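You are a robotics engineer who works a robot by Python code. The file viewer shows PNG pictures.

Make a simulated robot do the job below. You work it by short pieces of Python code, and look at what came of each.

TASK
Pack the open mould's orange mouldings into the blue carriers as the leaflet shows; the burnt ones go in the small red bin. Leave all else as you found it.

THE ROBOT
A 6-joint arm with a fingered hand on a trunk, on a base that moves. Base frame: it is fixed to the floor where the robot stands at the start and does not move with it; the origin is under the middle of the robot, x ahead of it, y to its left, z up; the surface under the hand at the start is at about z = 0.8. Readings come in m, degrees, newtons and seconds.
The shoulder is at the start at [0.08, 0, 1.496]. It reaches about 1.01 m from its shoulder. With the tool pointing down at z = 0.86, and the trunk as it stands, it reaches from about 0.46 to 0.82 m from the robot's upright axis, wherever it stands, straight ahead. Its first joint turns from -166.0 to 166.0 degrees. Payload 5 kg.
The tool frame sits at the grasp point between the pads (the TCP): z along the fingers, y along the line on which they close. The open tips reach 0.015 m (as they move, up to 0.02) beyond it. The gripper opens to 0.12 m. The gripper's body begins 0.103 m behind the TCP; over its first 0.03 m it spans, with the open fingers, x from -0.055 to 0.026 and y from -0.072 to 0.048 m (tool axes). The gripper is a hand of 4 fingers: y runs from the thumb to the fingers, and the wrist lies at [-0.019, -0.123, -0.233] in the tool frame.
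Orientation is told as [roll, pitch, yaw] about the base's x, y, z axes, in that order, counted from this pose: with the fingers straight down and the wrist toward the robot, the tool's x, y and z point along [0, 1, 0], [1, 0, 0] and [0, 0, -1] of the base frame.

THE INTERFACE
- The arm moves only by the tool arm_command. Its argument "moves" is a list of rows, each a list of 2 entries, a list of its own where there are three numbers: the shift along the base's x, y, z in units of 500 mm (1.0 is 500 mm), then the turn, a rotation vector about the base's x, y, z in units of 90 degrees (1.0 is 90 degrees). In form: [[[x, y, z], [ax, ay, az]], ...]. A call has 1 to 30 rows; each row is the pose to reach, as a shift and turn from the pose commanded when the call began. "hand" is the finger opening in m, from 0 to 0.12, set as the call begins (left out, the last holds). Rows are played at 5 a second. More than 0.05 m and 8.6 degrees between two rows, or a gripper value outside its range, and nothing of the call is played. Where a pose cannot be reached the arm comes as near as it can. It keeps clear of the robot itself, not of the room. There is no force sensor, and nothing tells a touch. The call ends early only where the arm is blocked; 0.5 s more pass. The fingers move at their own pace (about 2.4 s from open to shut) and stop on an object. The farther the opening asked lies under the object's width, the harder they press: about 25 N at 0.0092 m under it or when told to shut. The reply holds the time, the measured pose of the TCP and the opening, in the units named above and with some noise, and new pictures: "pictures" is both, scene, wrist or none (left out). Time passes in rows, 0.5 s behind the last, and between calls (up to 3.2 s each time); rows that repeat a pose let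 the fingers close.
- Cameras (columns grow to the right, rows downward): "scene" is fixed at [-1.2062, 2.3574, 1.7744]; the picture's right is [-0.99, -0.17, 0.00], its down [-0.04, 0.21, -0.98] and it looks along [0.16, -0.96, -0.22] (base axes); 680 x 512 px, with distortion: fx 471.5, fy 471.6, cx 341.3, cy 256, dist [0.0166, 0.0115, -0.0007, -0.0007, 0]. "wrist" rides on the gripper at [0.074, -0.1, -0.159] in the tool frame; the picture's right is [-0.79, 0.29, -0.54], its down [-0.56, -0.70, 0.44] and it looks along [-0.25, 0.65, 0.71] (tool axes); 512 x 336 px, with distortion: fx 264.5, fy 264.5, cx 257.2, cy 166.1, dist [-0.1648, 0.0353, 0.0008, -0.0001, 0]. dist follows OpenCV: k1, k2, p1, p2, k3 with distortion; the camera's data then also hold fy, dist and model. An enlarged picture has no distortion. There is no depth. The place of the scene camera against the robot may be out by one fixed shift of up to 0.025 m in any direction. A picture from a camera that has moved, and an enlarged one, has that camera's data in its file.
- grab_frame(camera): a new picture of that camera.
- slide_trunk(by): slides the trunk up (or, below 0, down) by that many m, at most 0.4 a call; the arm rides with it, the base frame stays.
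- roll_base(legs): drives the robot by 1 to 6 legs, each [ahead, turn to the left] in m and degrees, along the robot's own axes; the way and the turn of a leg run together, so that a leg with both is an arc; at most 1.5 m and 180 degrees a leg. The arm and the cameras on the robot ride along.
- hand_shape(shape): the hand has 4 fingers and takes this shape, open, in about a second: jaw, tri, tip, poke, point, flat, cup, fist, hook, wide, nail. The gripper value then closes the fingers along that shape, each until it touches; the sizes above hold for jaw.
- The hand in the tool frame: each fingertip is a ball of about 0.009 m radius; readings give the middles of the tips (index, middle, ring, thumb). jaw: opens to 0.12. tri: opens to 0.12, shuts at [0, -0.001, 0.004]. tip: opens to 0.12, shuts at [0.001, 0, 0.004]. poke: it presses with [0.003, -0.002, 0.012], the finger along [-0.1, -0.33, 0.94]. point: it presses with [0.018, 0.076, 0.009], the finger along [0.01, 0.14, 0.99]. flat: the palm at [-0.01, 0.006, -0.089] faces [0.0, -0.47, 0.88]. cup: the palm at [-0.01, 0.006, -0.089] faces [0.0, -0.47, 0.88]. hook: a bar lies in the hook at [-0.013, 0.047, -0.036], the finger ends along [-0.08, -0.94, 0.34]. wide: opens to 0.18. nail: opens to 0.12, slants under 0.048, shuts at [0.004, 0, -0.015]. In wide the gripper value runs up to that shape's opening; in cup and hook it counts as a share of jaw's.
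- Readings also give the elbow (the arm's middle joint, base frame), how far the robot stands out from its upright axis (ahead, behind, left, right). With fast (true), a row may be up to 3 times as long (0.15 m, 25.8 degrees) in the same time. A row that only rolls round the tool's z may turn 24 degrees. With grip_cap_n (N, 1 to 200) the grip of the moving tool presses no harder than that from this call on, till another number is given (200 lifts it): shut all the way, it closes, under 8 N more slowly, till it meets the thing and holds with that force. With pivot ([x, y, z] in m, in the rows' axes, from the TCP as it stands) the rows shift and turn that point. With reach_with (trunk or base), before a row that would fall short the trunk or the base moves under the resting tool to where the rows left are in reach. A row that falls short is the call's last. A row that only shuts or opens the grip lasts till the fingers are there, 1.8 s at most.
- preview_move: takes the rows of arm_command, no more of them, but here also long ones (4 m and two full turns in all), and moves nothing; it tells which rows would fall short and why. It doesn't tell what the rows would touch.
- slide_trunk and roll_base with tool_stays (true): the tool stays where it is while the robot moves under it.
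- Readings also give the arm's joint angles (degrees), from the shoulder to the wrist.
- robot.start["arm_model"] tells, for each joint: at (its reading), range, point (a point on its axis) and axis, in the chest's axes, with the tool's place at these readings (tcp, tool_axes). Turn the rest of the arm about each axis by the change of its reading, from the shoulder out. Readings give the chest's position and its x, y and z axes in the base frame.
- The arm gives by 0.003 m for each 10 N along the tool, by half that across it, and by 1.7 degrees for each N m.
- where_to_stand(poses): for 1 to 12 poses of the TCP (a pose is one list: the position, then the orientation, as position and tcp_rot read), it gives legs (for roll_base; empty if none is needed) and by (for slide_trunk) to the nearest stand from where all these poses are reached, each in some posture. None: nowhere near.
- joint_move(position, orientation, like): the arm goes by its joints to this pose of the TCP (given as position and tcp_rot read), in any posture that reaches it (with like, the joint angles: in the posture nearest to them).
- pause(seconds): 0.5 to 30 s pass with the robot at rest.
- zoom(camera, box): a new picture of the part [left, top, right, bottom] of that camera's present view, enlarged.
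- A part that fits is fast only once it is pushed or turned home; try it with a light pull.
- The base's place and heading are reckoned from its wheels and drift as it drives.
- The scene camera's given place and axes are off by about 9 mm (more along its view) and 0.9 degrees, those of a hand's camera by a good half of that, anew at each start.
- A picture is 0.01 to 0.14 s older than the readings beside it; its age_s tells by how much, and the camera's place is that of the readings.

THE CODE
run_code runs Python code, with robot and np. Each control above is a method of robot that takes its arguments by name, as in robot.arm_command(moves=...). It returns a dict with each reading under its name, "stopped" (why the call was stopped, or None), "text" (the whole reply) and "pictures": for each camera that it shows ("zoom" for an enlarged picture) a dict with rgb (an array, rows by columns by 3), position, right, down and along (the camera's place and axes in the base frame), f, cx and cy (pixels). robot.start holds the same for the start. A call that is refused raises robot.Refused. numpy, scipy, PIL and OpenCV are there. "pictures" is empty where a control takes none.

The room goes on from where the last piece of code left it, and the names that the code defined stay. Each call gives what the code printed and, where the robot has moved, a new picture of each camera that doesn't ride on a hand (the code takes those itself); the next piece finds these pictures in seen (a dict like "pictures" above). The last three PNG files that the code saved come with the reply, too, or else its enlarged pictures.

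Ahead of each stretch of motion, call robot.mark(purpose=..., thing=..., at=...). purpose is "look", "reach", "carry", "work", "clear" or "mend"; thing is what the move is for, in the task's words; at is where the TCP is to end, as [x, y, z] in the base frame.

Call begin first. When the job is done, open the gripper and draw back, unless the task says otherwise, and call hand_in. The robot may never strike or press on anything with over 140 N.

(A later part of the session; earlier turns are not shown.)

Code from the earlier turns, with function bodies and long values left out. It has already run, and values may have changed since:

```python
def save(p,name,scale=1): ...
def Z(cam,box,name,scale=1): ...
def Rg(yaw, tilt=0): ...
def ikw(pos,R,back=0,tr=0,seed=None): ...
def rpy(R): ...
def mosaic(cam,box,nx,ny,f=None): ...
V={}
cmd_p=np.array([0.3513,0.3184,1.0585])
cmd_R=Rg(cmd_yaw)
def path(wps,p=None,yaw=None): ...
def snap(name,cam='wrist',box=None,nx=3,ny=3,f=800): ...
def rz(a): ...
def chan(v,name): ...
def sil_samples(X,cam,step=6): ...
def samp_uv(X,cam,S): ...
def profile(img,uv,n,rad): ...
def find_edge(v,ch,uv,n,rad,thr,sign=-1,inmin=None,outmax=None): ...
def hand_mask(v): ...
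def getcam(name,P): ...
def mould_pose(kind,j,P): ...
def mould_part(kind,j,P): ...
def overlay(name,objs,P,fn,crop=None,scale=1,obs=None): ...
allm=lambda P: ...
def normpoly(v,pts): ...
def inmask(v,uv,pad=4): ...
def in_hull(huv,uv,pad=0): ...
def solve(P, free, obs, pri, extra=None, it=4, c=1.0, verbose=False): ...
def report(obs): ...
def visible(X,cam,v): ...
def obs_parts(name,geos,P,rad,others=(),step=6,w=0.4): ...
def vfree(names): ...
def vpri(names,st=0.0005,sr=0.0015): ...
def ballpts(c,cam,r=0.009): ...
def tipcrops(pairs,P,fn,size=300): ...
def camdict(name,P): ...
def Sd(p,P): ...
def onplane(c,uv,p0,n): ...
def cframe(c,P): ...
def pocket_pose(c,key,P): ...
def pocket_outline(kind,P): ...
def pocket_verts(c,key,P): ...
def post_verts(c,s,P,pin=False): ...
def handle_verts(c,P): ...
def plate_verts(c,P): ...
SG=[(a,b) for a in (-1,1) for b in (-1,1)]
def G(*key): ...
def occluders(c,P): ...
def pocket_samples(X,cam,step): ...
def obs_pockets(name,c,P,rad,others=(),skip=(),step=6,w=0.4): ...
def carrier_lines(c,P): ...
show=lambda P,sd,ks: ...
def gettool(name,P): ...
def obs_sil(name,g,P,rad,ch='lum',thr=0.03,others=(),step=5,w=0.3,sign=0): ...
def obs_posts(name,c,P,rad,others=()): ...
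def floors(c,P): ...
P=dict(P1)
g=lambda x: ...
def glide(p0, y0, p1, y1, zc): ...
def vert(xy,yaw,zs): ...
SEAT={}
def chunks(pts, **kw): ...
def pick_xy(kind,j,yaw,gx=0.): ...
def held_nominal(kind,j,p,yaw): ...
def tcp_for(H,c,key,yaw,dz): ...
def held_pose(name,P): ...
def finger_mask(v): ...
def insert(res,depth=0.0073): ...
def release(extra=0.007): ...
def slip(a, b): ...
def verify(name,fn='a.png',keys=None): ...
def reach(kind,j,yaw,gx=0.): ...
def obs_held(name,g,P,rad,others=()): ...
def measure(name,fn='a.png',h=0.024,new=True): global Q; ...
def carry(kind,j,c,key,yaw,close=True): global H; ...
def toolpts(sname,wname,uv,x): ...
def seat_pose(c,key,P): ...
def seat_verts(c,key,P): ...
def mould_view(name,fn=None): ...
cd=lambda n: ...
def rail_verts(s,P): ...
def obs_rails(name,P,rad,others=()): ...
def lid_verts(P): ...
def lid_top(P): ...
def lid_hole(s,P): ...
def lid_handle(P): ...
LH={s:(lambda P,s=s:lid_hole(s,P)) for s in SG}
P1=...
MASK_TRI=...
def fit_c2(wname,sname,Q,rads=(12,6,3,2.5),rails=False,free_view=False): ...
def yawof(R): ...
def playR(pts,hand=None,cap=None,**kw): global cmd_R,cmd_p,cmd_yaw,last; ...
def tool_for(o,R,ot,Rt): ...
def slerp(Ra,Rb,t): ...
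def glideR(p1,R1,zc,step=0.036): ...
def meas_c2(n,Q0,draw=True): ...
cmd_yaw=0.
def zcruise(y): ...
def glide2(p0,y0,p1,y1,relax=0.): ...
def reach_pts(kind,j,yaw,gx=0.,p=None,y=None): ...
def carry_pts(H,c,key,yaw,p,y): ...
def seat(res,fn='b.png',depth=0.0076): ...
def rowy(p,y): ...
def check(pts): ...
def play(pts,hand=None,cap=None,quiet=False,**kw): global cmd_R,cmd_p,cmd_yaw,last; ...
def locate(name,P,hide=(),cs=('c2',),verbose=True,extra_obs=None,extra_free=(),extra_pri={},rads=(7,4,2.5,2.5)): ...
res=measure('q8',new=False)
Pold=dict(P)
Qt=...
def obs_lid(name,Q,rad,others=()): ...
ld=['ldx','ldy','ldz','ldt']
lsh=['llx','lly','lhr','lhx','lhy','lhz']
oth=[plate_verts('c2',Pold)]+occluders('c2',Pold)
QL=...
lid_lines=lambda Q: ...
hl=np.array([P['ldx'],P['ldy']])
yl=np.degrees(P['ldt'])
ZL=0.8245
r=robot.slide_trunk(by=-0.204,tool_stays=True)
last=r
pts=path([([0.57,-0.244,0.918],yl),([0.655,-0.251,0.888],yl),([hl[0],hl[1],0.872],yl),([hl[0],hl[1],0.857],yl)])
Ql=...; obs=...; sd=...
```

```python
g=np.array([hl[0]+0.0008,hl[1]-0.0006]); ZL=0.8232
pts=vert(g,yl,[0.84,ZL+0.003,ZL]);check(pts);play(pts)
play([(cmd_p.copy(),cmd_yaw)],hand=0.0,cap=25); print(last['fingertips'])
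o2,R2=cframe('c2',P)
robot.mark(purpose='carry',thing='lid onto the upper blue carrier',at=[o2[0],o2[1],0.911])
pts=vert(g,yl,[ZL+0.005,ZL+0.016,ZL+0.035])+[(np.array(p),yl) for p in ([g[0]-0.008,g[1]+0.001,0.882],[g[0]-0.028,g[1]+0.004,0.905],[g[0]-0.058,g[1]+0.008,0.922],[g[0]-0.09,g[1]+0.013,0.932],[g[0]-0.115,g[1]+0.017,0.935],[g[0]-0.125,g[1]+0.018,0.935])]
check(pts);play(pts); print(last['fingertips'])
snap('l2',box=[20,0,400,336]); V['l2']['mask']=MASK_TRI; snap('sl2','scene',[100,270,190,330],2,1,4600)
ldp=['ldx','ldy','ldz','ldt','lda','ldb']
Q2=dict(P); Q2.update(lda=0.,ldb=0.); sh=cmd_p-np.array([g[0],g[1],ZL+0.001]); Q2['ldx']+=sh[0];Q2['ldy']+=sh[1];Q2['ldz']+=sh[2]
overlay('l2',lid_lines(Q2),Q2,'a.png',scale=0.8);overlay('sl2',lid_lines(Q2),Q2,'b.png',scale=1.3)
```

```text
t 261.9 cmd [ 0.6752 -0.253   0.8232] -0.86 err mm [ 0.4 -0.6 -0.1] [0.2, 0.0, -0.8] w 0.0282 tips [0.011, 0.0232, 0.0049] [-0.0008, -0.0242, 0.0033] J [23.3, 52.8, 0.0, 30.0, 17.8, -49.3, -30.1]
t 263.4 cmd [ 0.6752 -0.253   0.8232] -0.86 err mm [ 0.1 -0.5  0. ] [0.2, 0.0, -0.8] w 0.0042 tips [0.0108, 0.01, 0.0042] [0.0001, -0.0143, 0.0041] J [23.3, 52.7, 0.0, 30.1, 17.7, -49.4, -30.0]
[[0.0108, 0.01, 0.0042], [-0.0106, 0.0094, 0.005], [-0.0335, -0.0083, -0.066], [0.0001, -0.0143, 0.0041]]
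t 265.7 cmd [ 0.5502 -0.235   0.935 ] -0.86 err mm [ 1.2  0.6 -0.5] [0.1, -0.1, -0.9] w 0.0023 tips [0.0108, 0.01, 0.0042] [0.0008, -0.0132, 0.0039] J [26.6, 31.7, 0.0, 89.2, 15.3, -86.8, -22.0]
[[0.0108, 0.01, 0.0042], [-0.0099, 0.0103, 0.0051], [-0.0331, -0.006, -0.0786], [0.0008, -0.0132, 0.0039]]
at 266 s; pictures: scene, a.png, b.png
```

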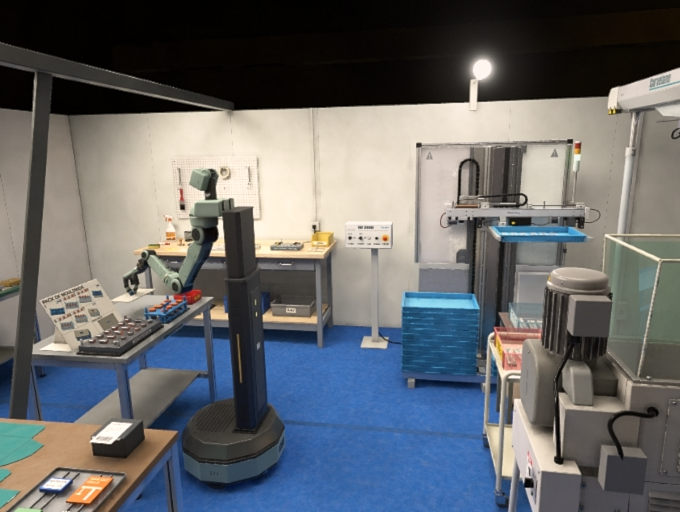

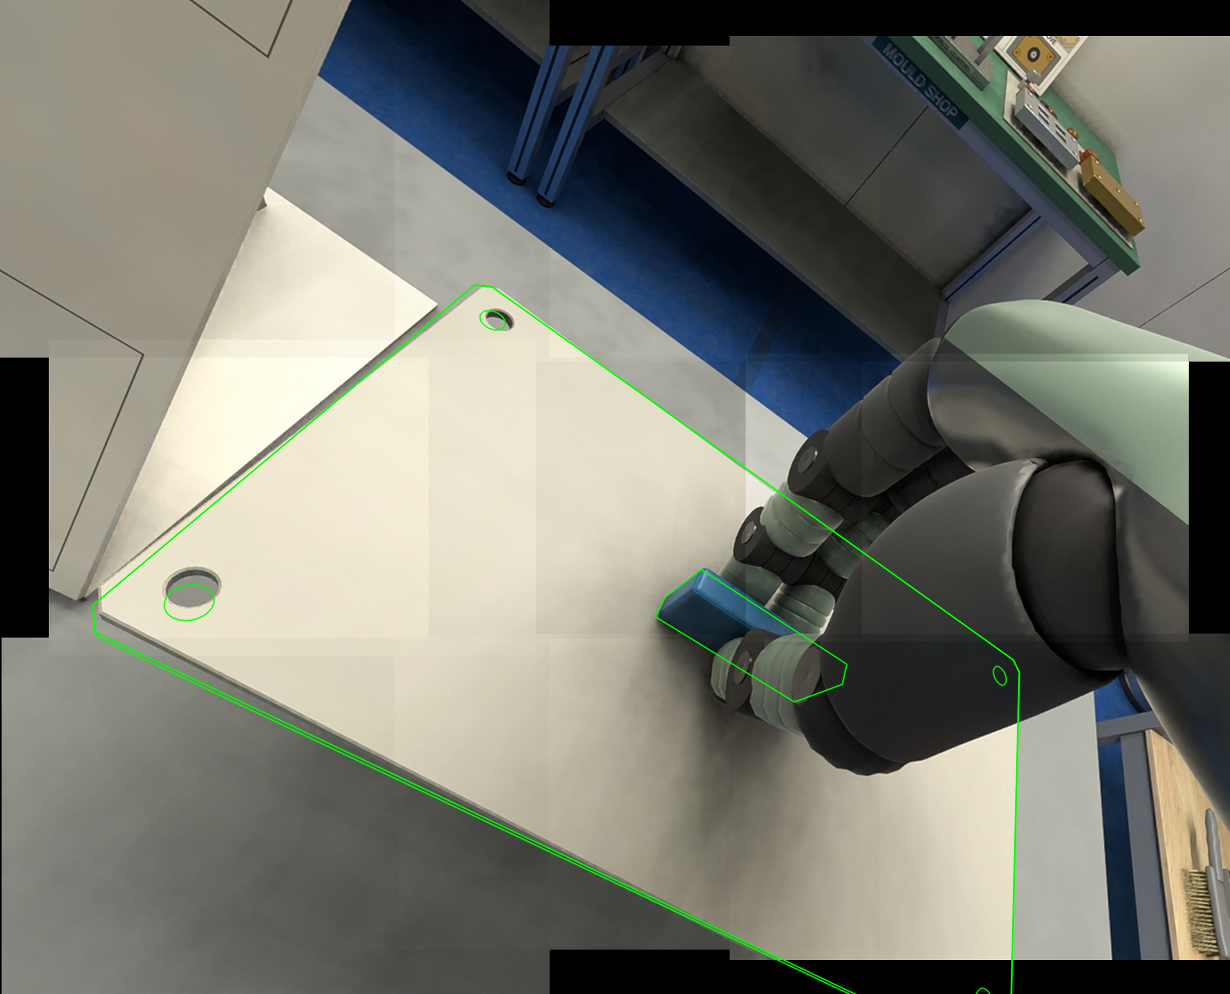

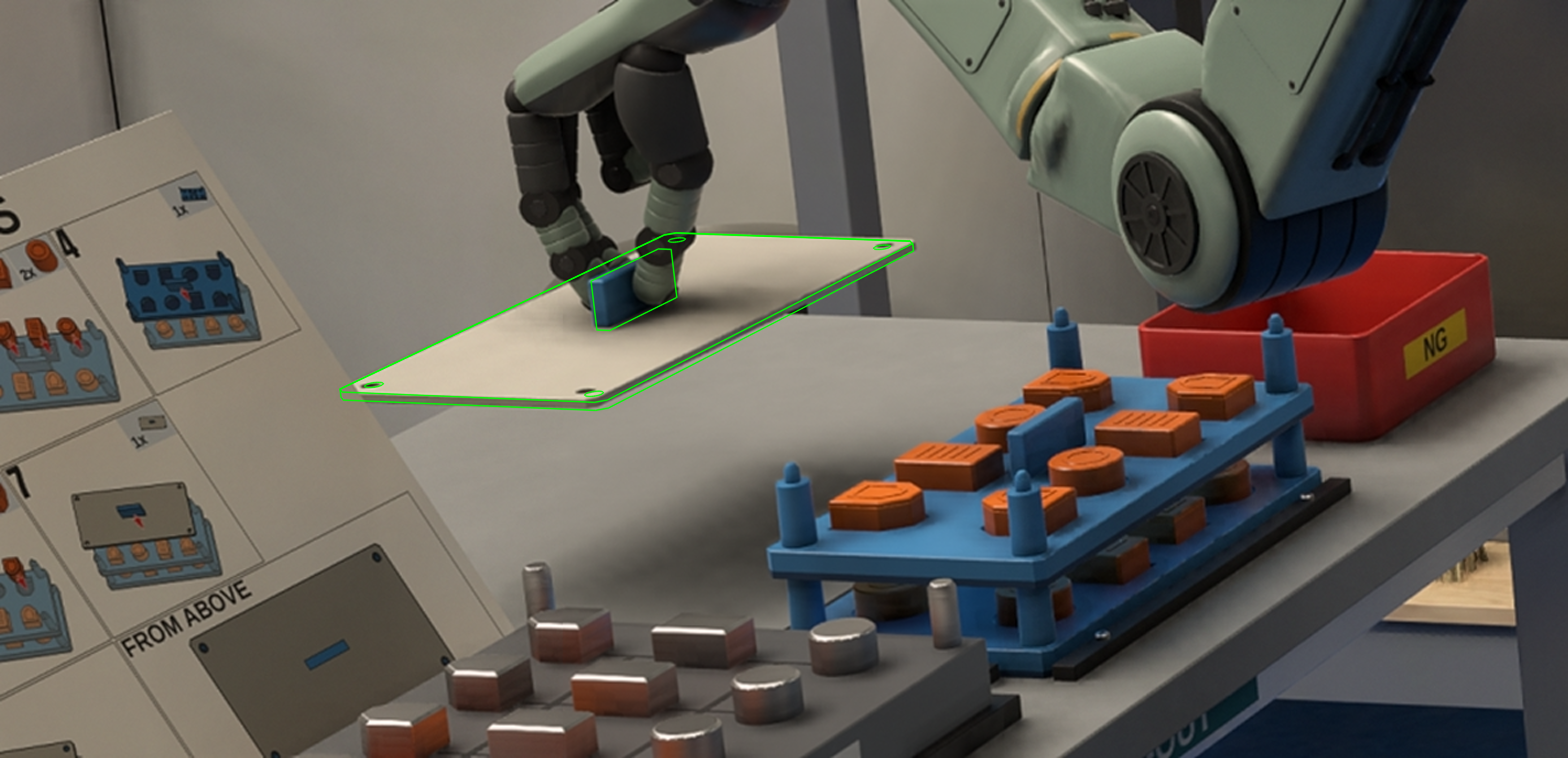

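```python
def obs_lid2(name,Q,rad,others=(),scene=False):
    out=[]
    if not scene:
        for s in SG: out+=obs_sil(name,LH[s],Q,min(rad,6),thr=0.08,step=3,w=0.12,sign=1,others=others)
    out+=obs_sil(name,lid_top,Q,rad,thr=0.025,step=8 if not scene else 4,w=0.3 if not scene else 0.15,sign=-1,others=[lid_handle(Q)]+list(others))
    out+=obs_sil(name,lid_handle,Q,rad,ch='bl',thr=0.02,step=3,w=0.2 if not scene else 0.1,sign=-1,others=others)
    return out
Q2['ldt']-=np.radians(1.5)
for rad in (14,8,4,2.5):
    obs=obs_lid2('l2',Q2,rad)+(obs_lid2('sl2',Q2,min(rad,4),scene=True) if rad<10 else [])
    Q2,sd=solve(Q2,ldp+vfree(['l2']),obs,vpri(['l2'],0.001,0.0015),c=min(2,rad/3),it=2)
report(obs);show(Q2,sd,ldp+vfree(['l2']))
overlay('l2',lid_lines(Q2),Q2,'a.png',scale=0.8,obs=np.concatenate([x['e'] for x in obs if x['view']=='l2']));overlay('sl2',lid_lines(Q2),Q2,'b.png',scale=2.2,crop=(230,130,730,340))
o,R=cframe('ld',Q2); print(tool_for(o,R,o2+[0,0,0.0393+0.005+0.004],R2)[0],rpy(tool_for(o,R,o2,R2)[1]))
```

```text
l2 n 358 med 0.18 mean 0.05 in1.5 0.96
   sl2 n 250 med 0.27 mean 0.14 in1.5 0.94
{'ldx': (549.41, 0.8), 'ldy': (-234.27, 0.91), 'ldz': (918.44, 0.4), 'ldt': (-38.55, 1.91), 'lda': (-1.48, 2.26), 'ldb': (22.49, 3.16), 'l2_0': (0.21, 0.8), 'l2_1': (0.09, 0.91), 'l2_2': (0.2, 0.44), 'l2_3': (-0.06, 1.41), 'l2_4': (-0.1, 1.46), 'l2_5': (-0.04, 1.49)}
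[ 0.3157 -0.2001  0.9253] [ 0.0543 -1.2902  1.4622]
at 266 s; pictures: a.png, b.png
```

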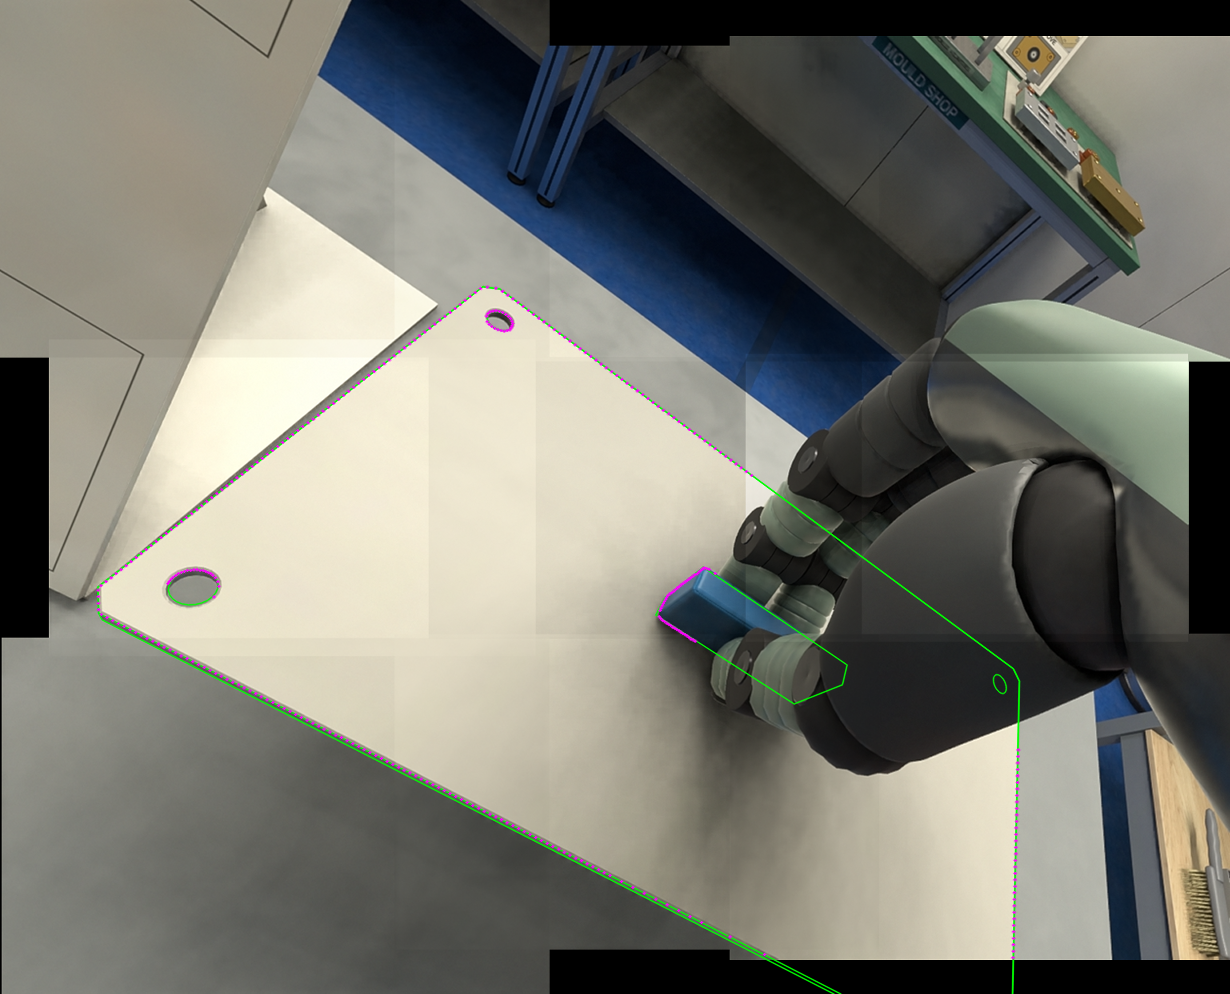

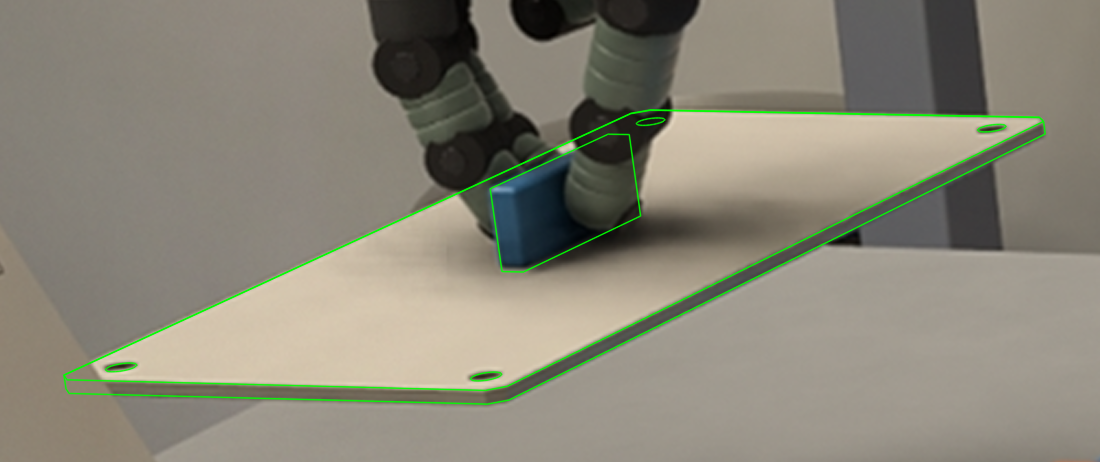

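```python
pt,Rt=tool_for(o,R,o2+[0,0,0.0473],R2)
playR(glideR(pt,Rt,0.935,step=0.03)+[(pt+[0,0,0.004],Rt),(pt,Rt)])
def meas_lid(n,Q0,rads=(14,8,4,2.5)):
    snap(n,box=[20,0,400,336]); V[n]['mask']=MASK_TRI; snap('s'+n,'scene',[135,275,200,330],1,1,4600)
    Qx=dict(Q0)
    for rad in rads:
        obs=obs_lid2(n,Qx,rad)
        if rad<10: obs+=obs_lid2('s'+n,Qx,min(rad,4),scene=True)
        hid=[lid_verts(Qx),plate_verts('c2',Qx)]
        obs+=obs_rails(n,Qx,min(rad,6),others=hid)
        Qx,sd=solve(Qx,ldp+vfree([n]),obs,vpri([n],0.001,0.0015),c=min(2,rad/3),it=2)
    report(obs)
    ol,Rl=cframe('ld',Qx)
    print('rel mm',np.round((ol-o2)*1000,2),'yaw',round(np.degrees(Qx['ldt']-P['c2t']),2),'tilt',np.round(np.degrees([Qx['lda'],Qx['ldb']]),2),'view',np.round([Qx[k]*1000 for k in vfree([n])],1))
    pins=[(post_verts('c2',s,P,True),True) for s in SG]
    overlay(n,lid_lines(Qx)+pins+[(rail_verts((-1,0),P),True),(plate_verts('c2',P)[:8],False)],Qx,'a.png',crop=(40,280,900,1100),scale=1.3)
    overlay('s'+n,lid_lines(Qx)[1:]+pins,Qx,'b.png',scale=2.2,crop=(80,80,620,470))
    return Qx
Q3=dict(Q2);Q3.update(ldx=o2[0],ldy=o2[1],ldz=o2[2]+0.0473,ldt=P['c2t'],lda=0,ldb=0)
Q3=meas_lid('l3',Q3)
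Z('wrist',[40,165,130,240],'c.png',1.5)
```

```text
t 268.5 cmd [ 0.3157 -0.2001  0.9243] [ 0.05 -1.29  1.46] err mm [ 1.3 -0.4  1.7] [0.0, -1.3, 1.4] w 0.0022 J [40.4, 4.2, 0.0, 129.2, 25.0, -101.8, -29.7] chest [-0.1513, -0.0015, 1.3533]
   l3 n 585 med 0.64 mean 0.07 in1.5 0.86
   sl3 n 244 med 0.32 mean -0.13 in1.5 0.92
rel mm [-0.69 -0.47 48.05] yaw -0.46 tilt [-0.16  0.44] view [ 0.3 -0.2  1.   0.1  0.2 -0.8]
at 269 s; pictures: scene, a.png, b.png, c.png
```

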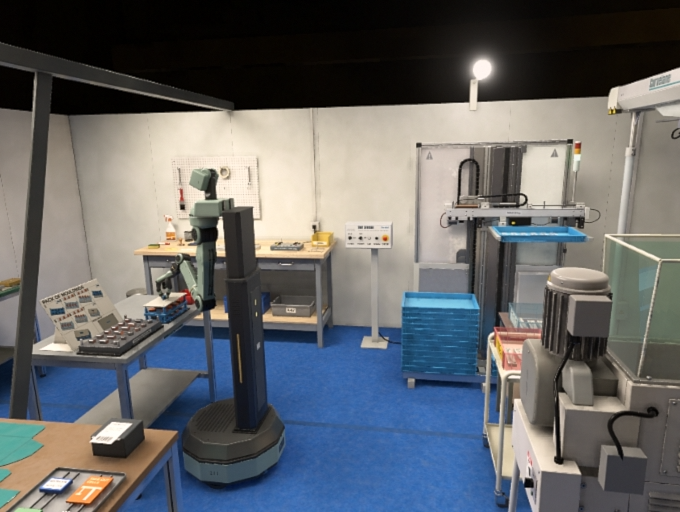

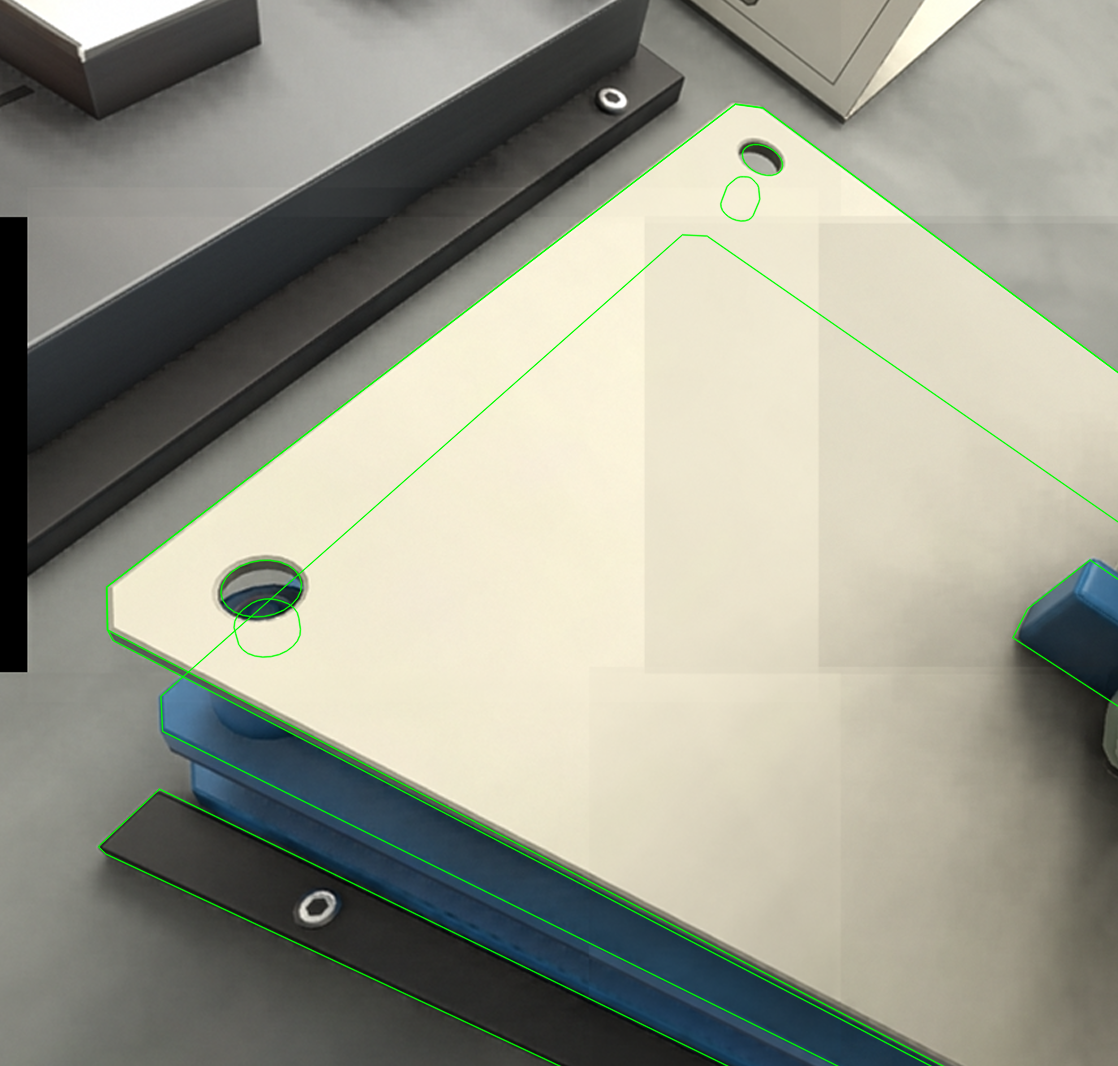

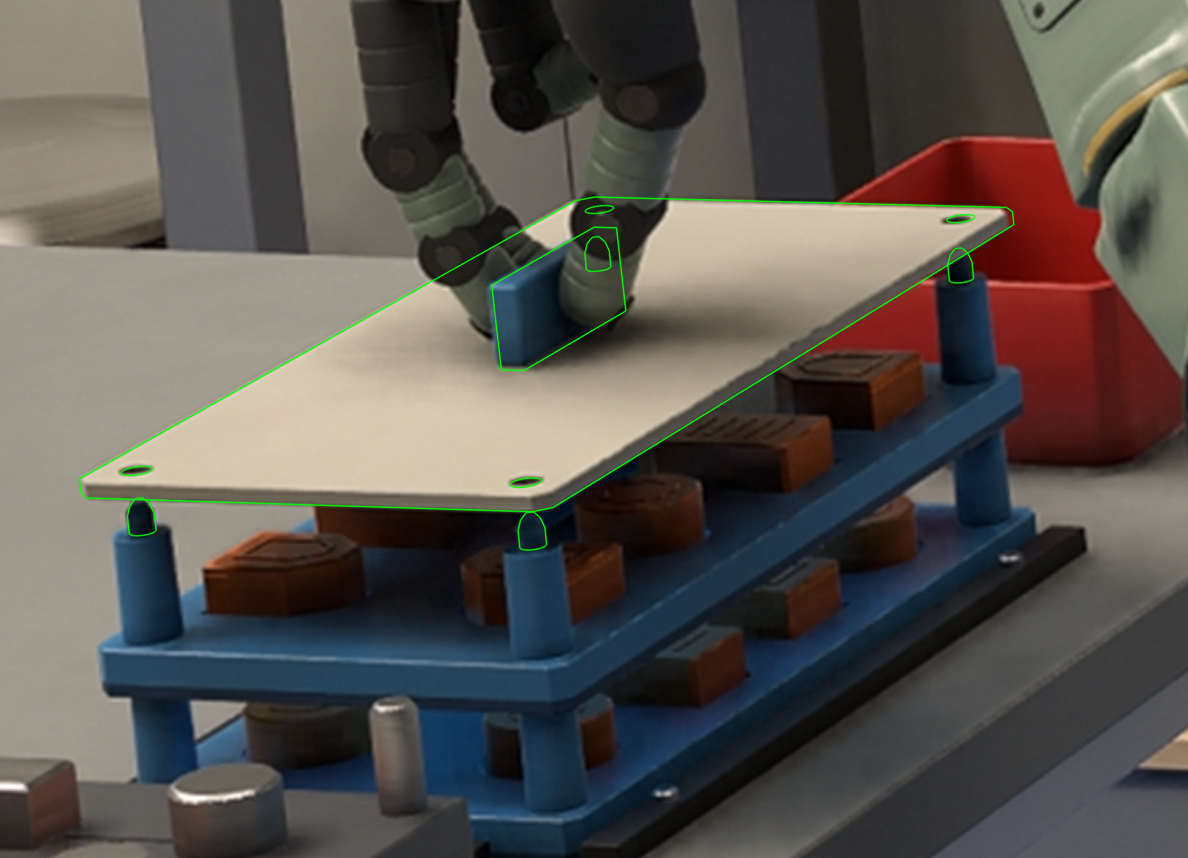

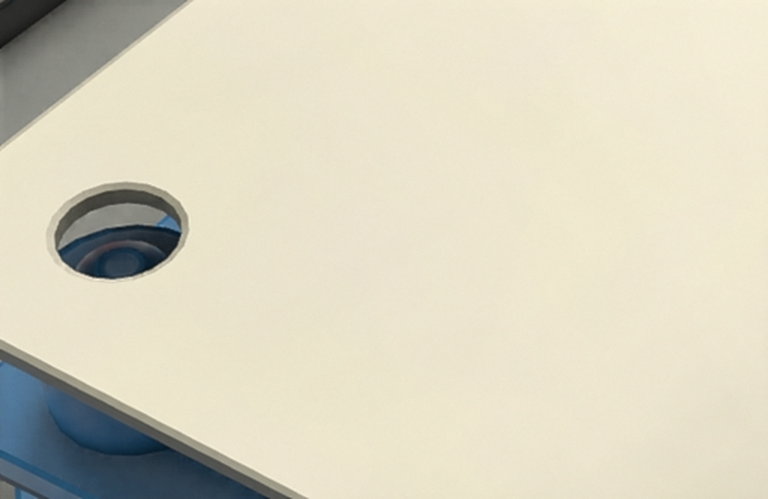

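```python
o,R=cframe('ld',Q3)
ot=o2+np.array([-0.0002,-0.0001,0]); Rtg=rz(np.radians(-0.08))@R2
pts=[tool_for(o,R,ot+[0,0,z],Rtg) for z in (0.0462,0.0445,0.042,0.039,0.036,0.0338)]
playR(pts)
Q4=dict(Q3);Q4.update(ldx=o2[0],ldy=o2[1],ldz=o2[2]+0.034,ldt=P['c2t'],lda=0,ldb=0)
Q4=meas_lid('l4',Q4)
overlay('sl4',[],Q4,'b.png',scale=2.2,crop=(80,80,620,470))
Z('wrist',[40,165,130,240],'c.png',1.5)
```

```text
t 269.9 cmd [ 0.3161 -0.1997  0.91  ] [ 0.2  -1.74  1.83] err mm [ 1.3 -0.4  0.8] [0.0, -1.8, 2.0] w 0.0008 J [40.7, 2.9, 0.0, 127.9, 25.6, -99.3, -31.4] chest [-0.1515, -0.0013, 1.3533]
   l4 n 586 med 0.33 mean -0.29 in1.5 0.81
   sl4 n 237 med 0.69 mean -0.04 in1.5 0.83
rel mm [-1.53  0.87 34.54] yaw -0.13 tilt [-0.07 -0.1 ] view [-0.5 -0.3  1.6 -0.2  0.5 -0.1]
at 270 s; pictures: scene, a.png, b.png, c.png
```

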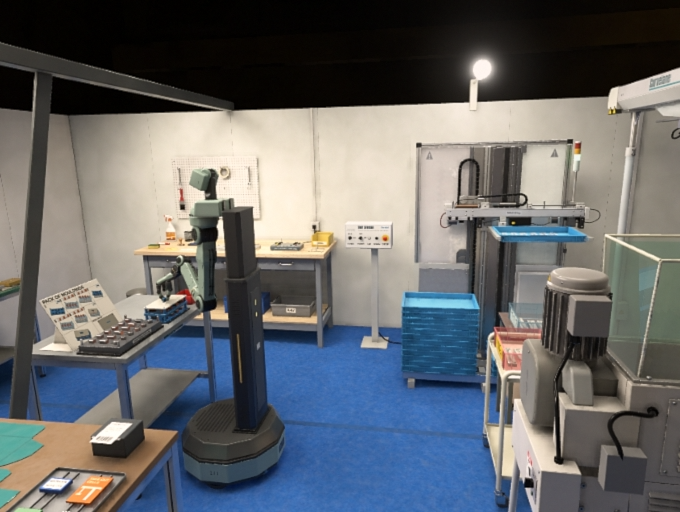

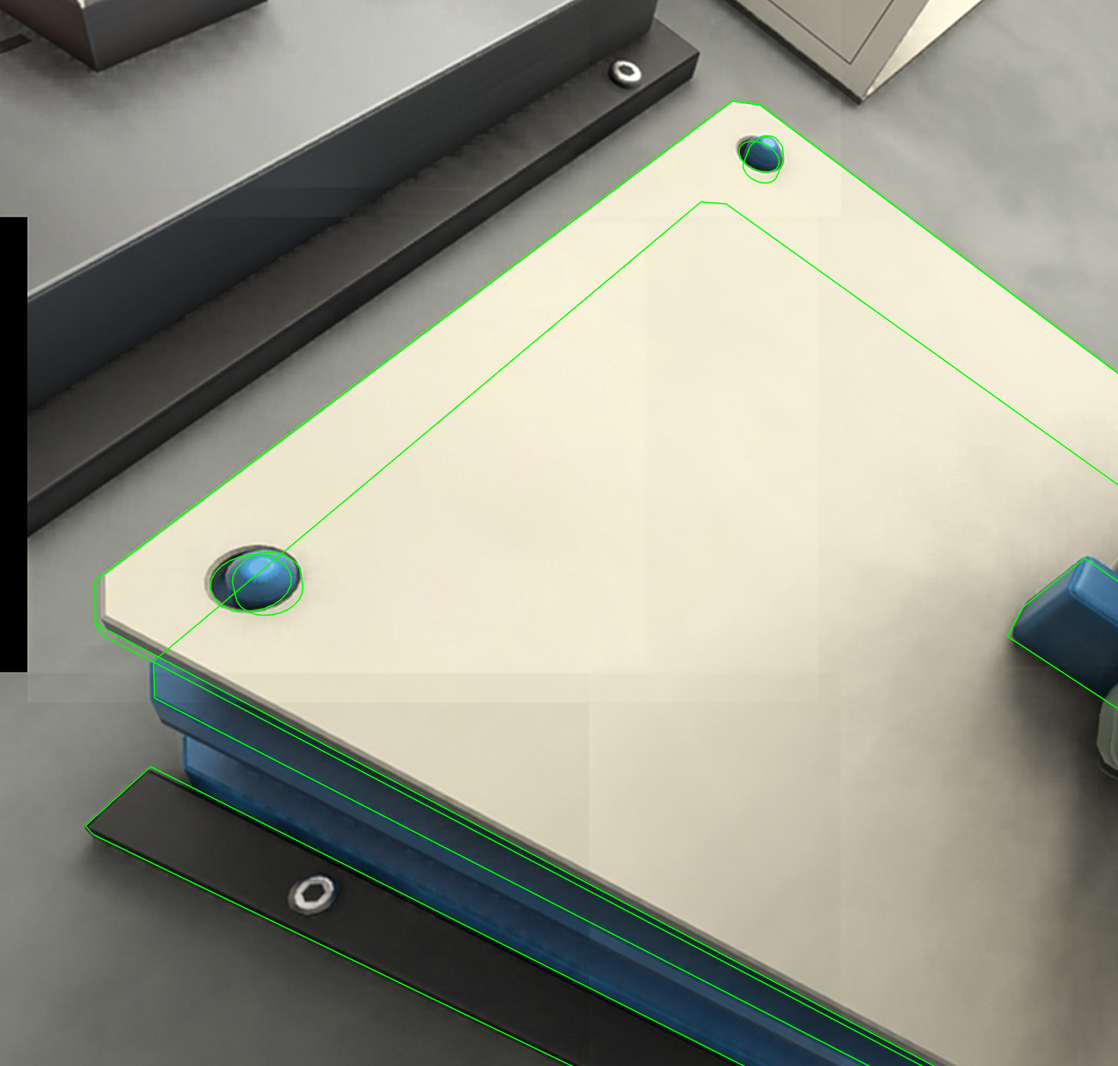

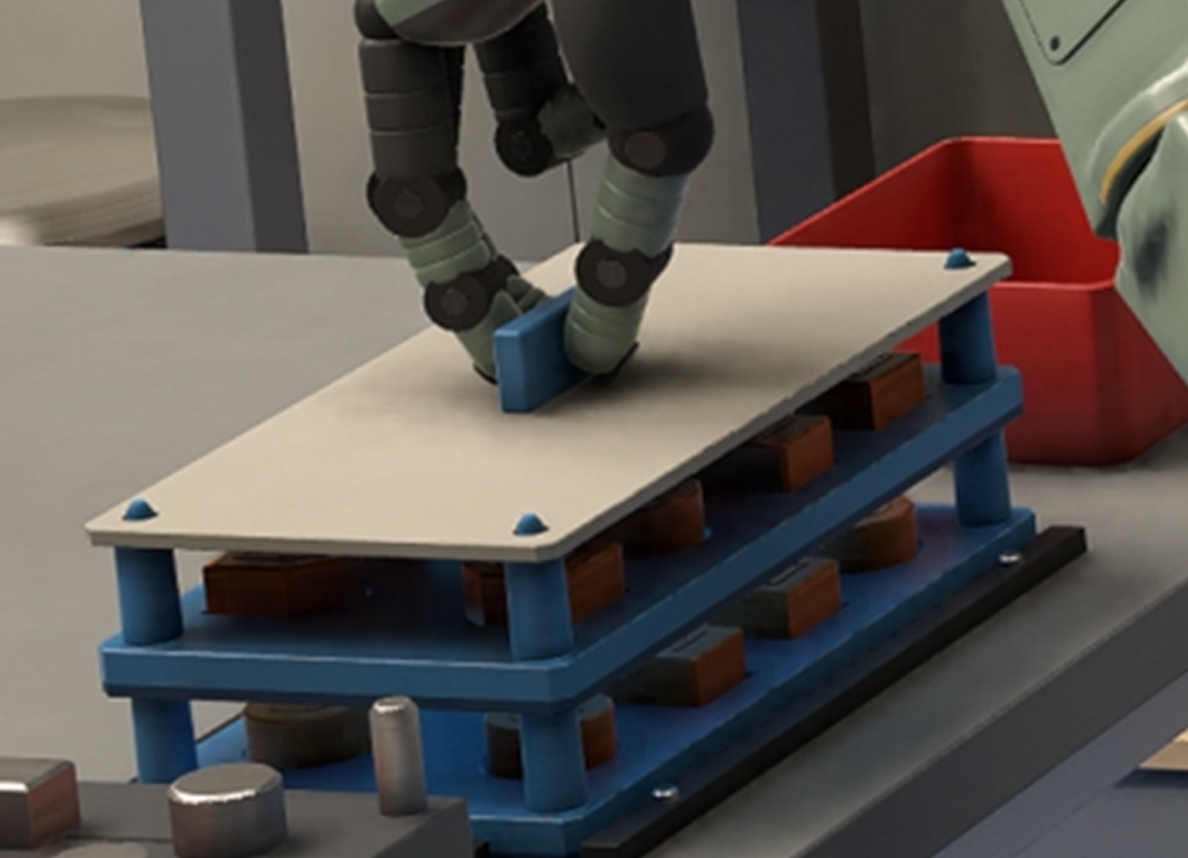

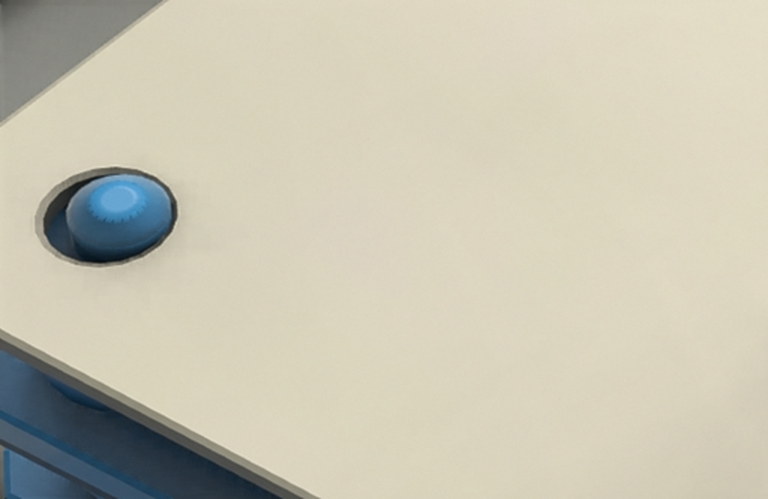

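```python
robot.mark(purpose='clear',thing='lid on the finished pack',at=[cmd_p[0],cmd_p[1],1.10])
p0,Ra=cmd_p.copy(),cmd_R.copy()
playR([(p0,Ra),(p0+[0,0,0.008],Ra),(p0+[0,0,0.026],slerp(Ra,Rg(0),0.5)),(p0+[0,0,0.046],Rg(0))],hand=0.06)
r=robot.slide_trunk(by=0.145); last=r; cmd_p=cmd_p+[0,0,0.145]; print(r['position'],r['width'],r['stopped'])
snap('f1',box=[20,0,400,336]); save(V['f1'],'a.png',0.8)
F=mosaic('scene',[30,255,220,370],2,2,2900); save(F,'b.png',1.25)
snap('sf','scene',[140,285,200,332],1,1,5400)
Qf=dict(P);Qf.update(ldx=o2[0],ldy=o2[1],ldz=o2[2]+0.034,ldt=P['c2t'],lda=0,ldb=0)
overlay('sf',[(lid_verts(Qf),True)],Qf,'c.png',scale=2)
```

```text
t 272.8 cmd [ 0.3161 -0.1997  0.956 ] [0. 0. 0.] err mm [-1.   1.3  2.3] [0.1, -0.1, -0.2] w 0.0582 J [39.4, 7.8, 0.0, 132.0, 23.9, -108.0, -25.4] chest [-0.1514, -0.0014, 1.3532]
[0.3163, -0.2, 1.1023] 0.0582 None
at 275 s; pictures: scene, a.png, b.png, c.png
```

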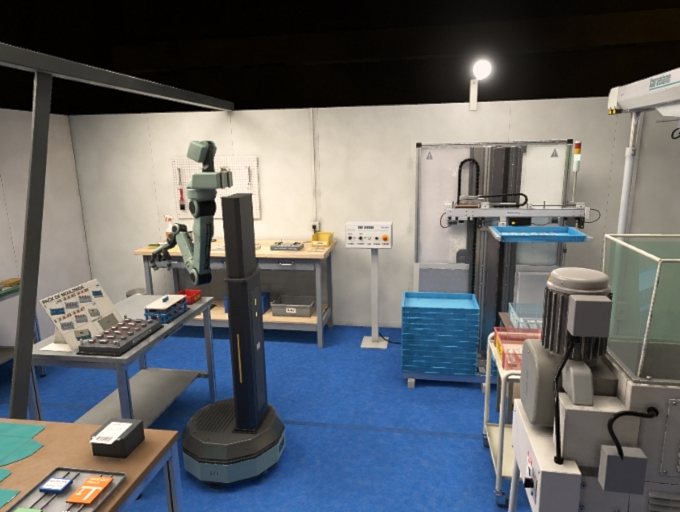

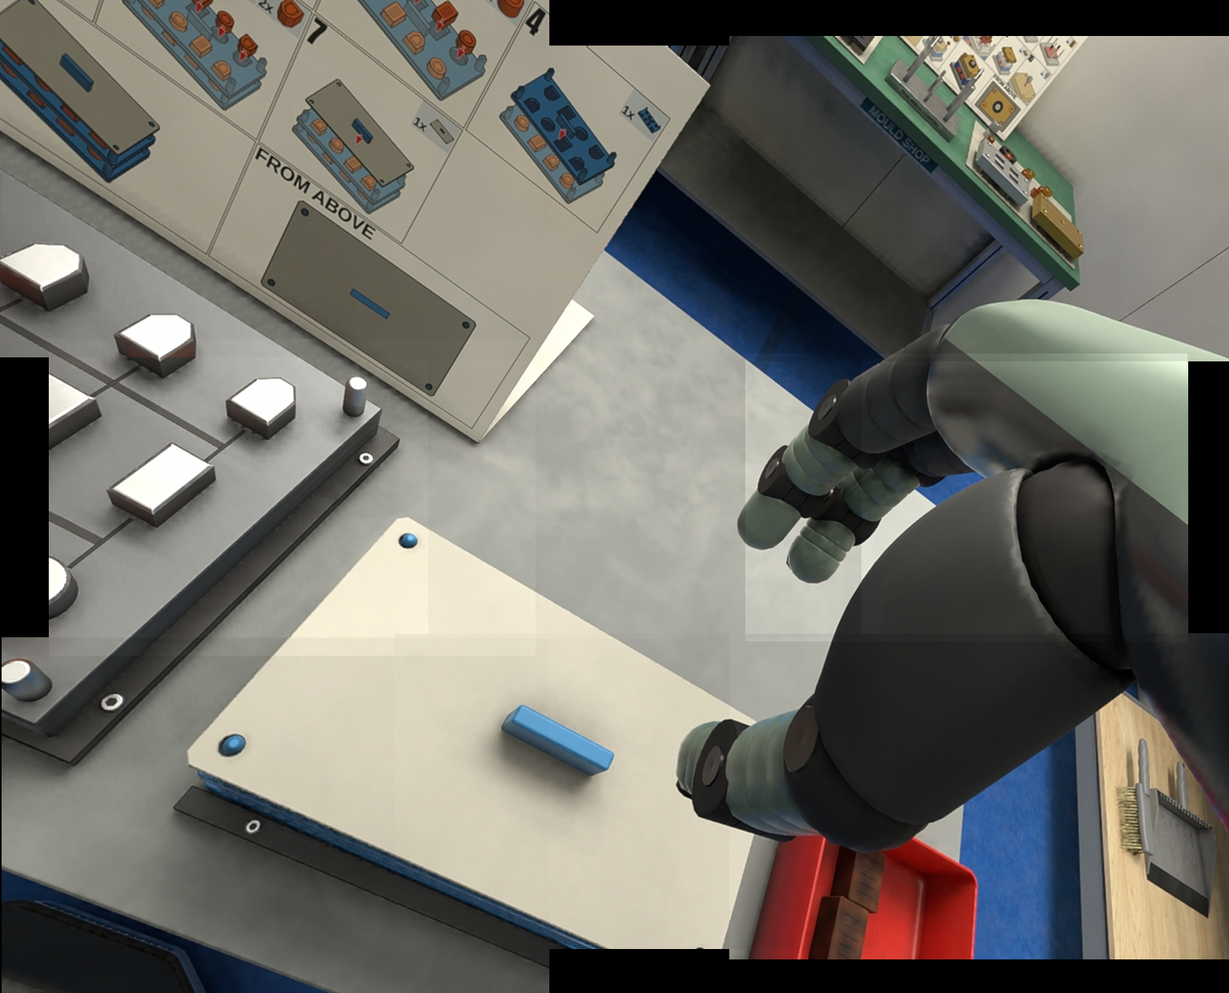

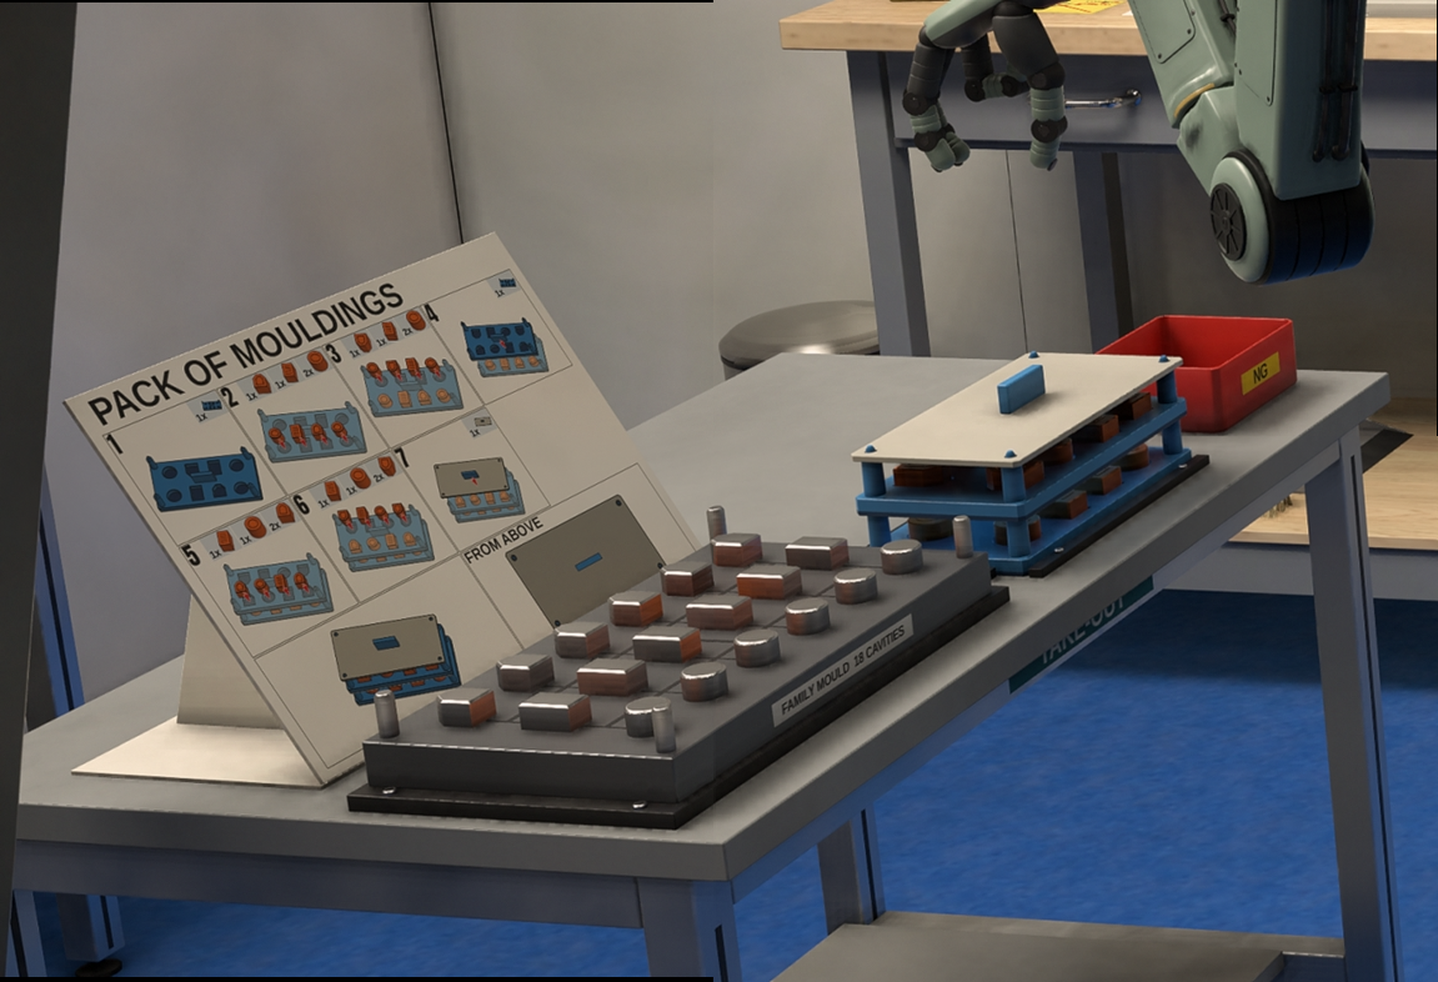

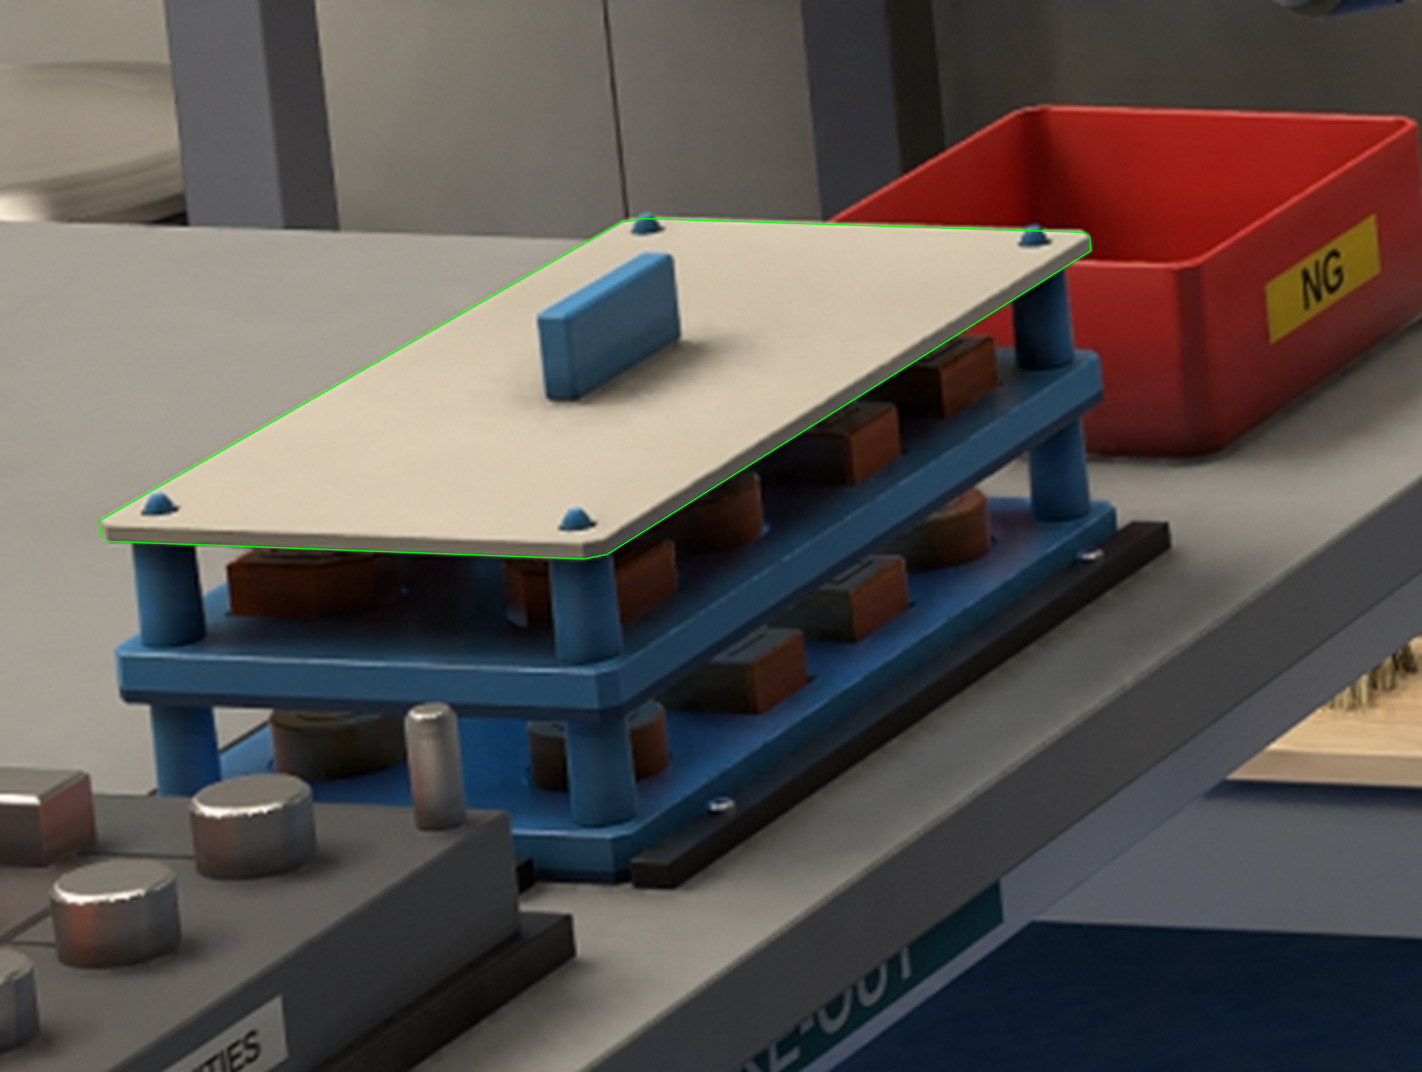

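Request:
hand_in()

```text
Handed in.
```

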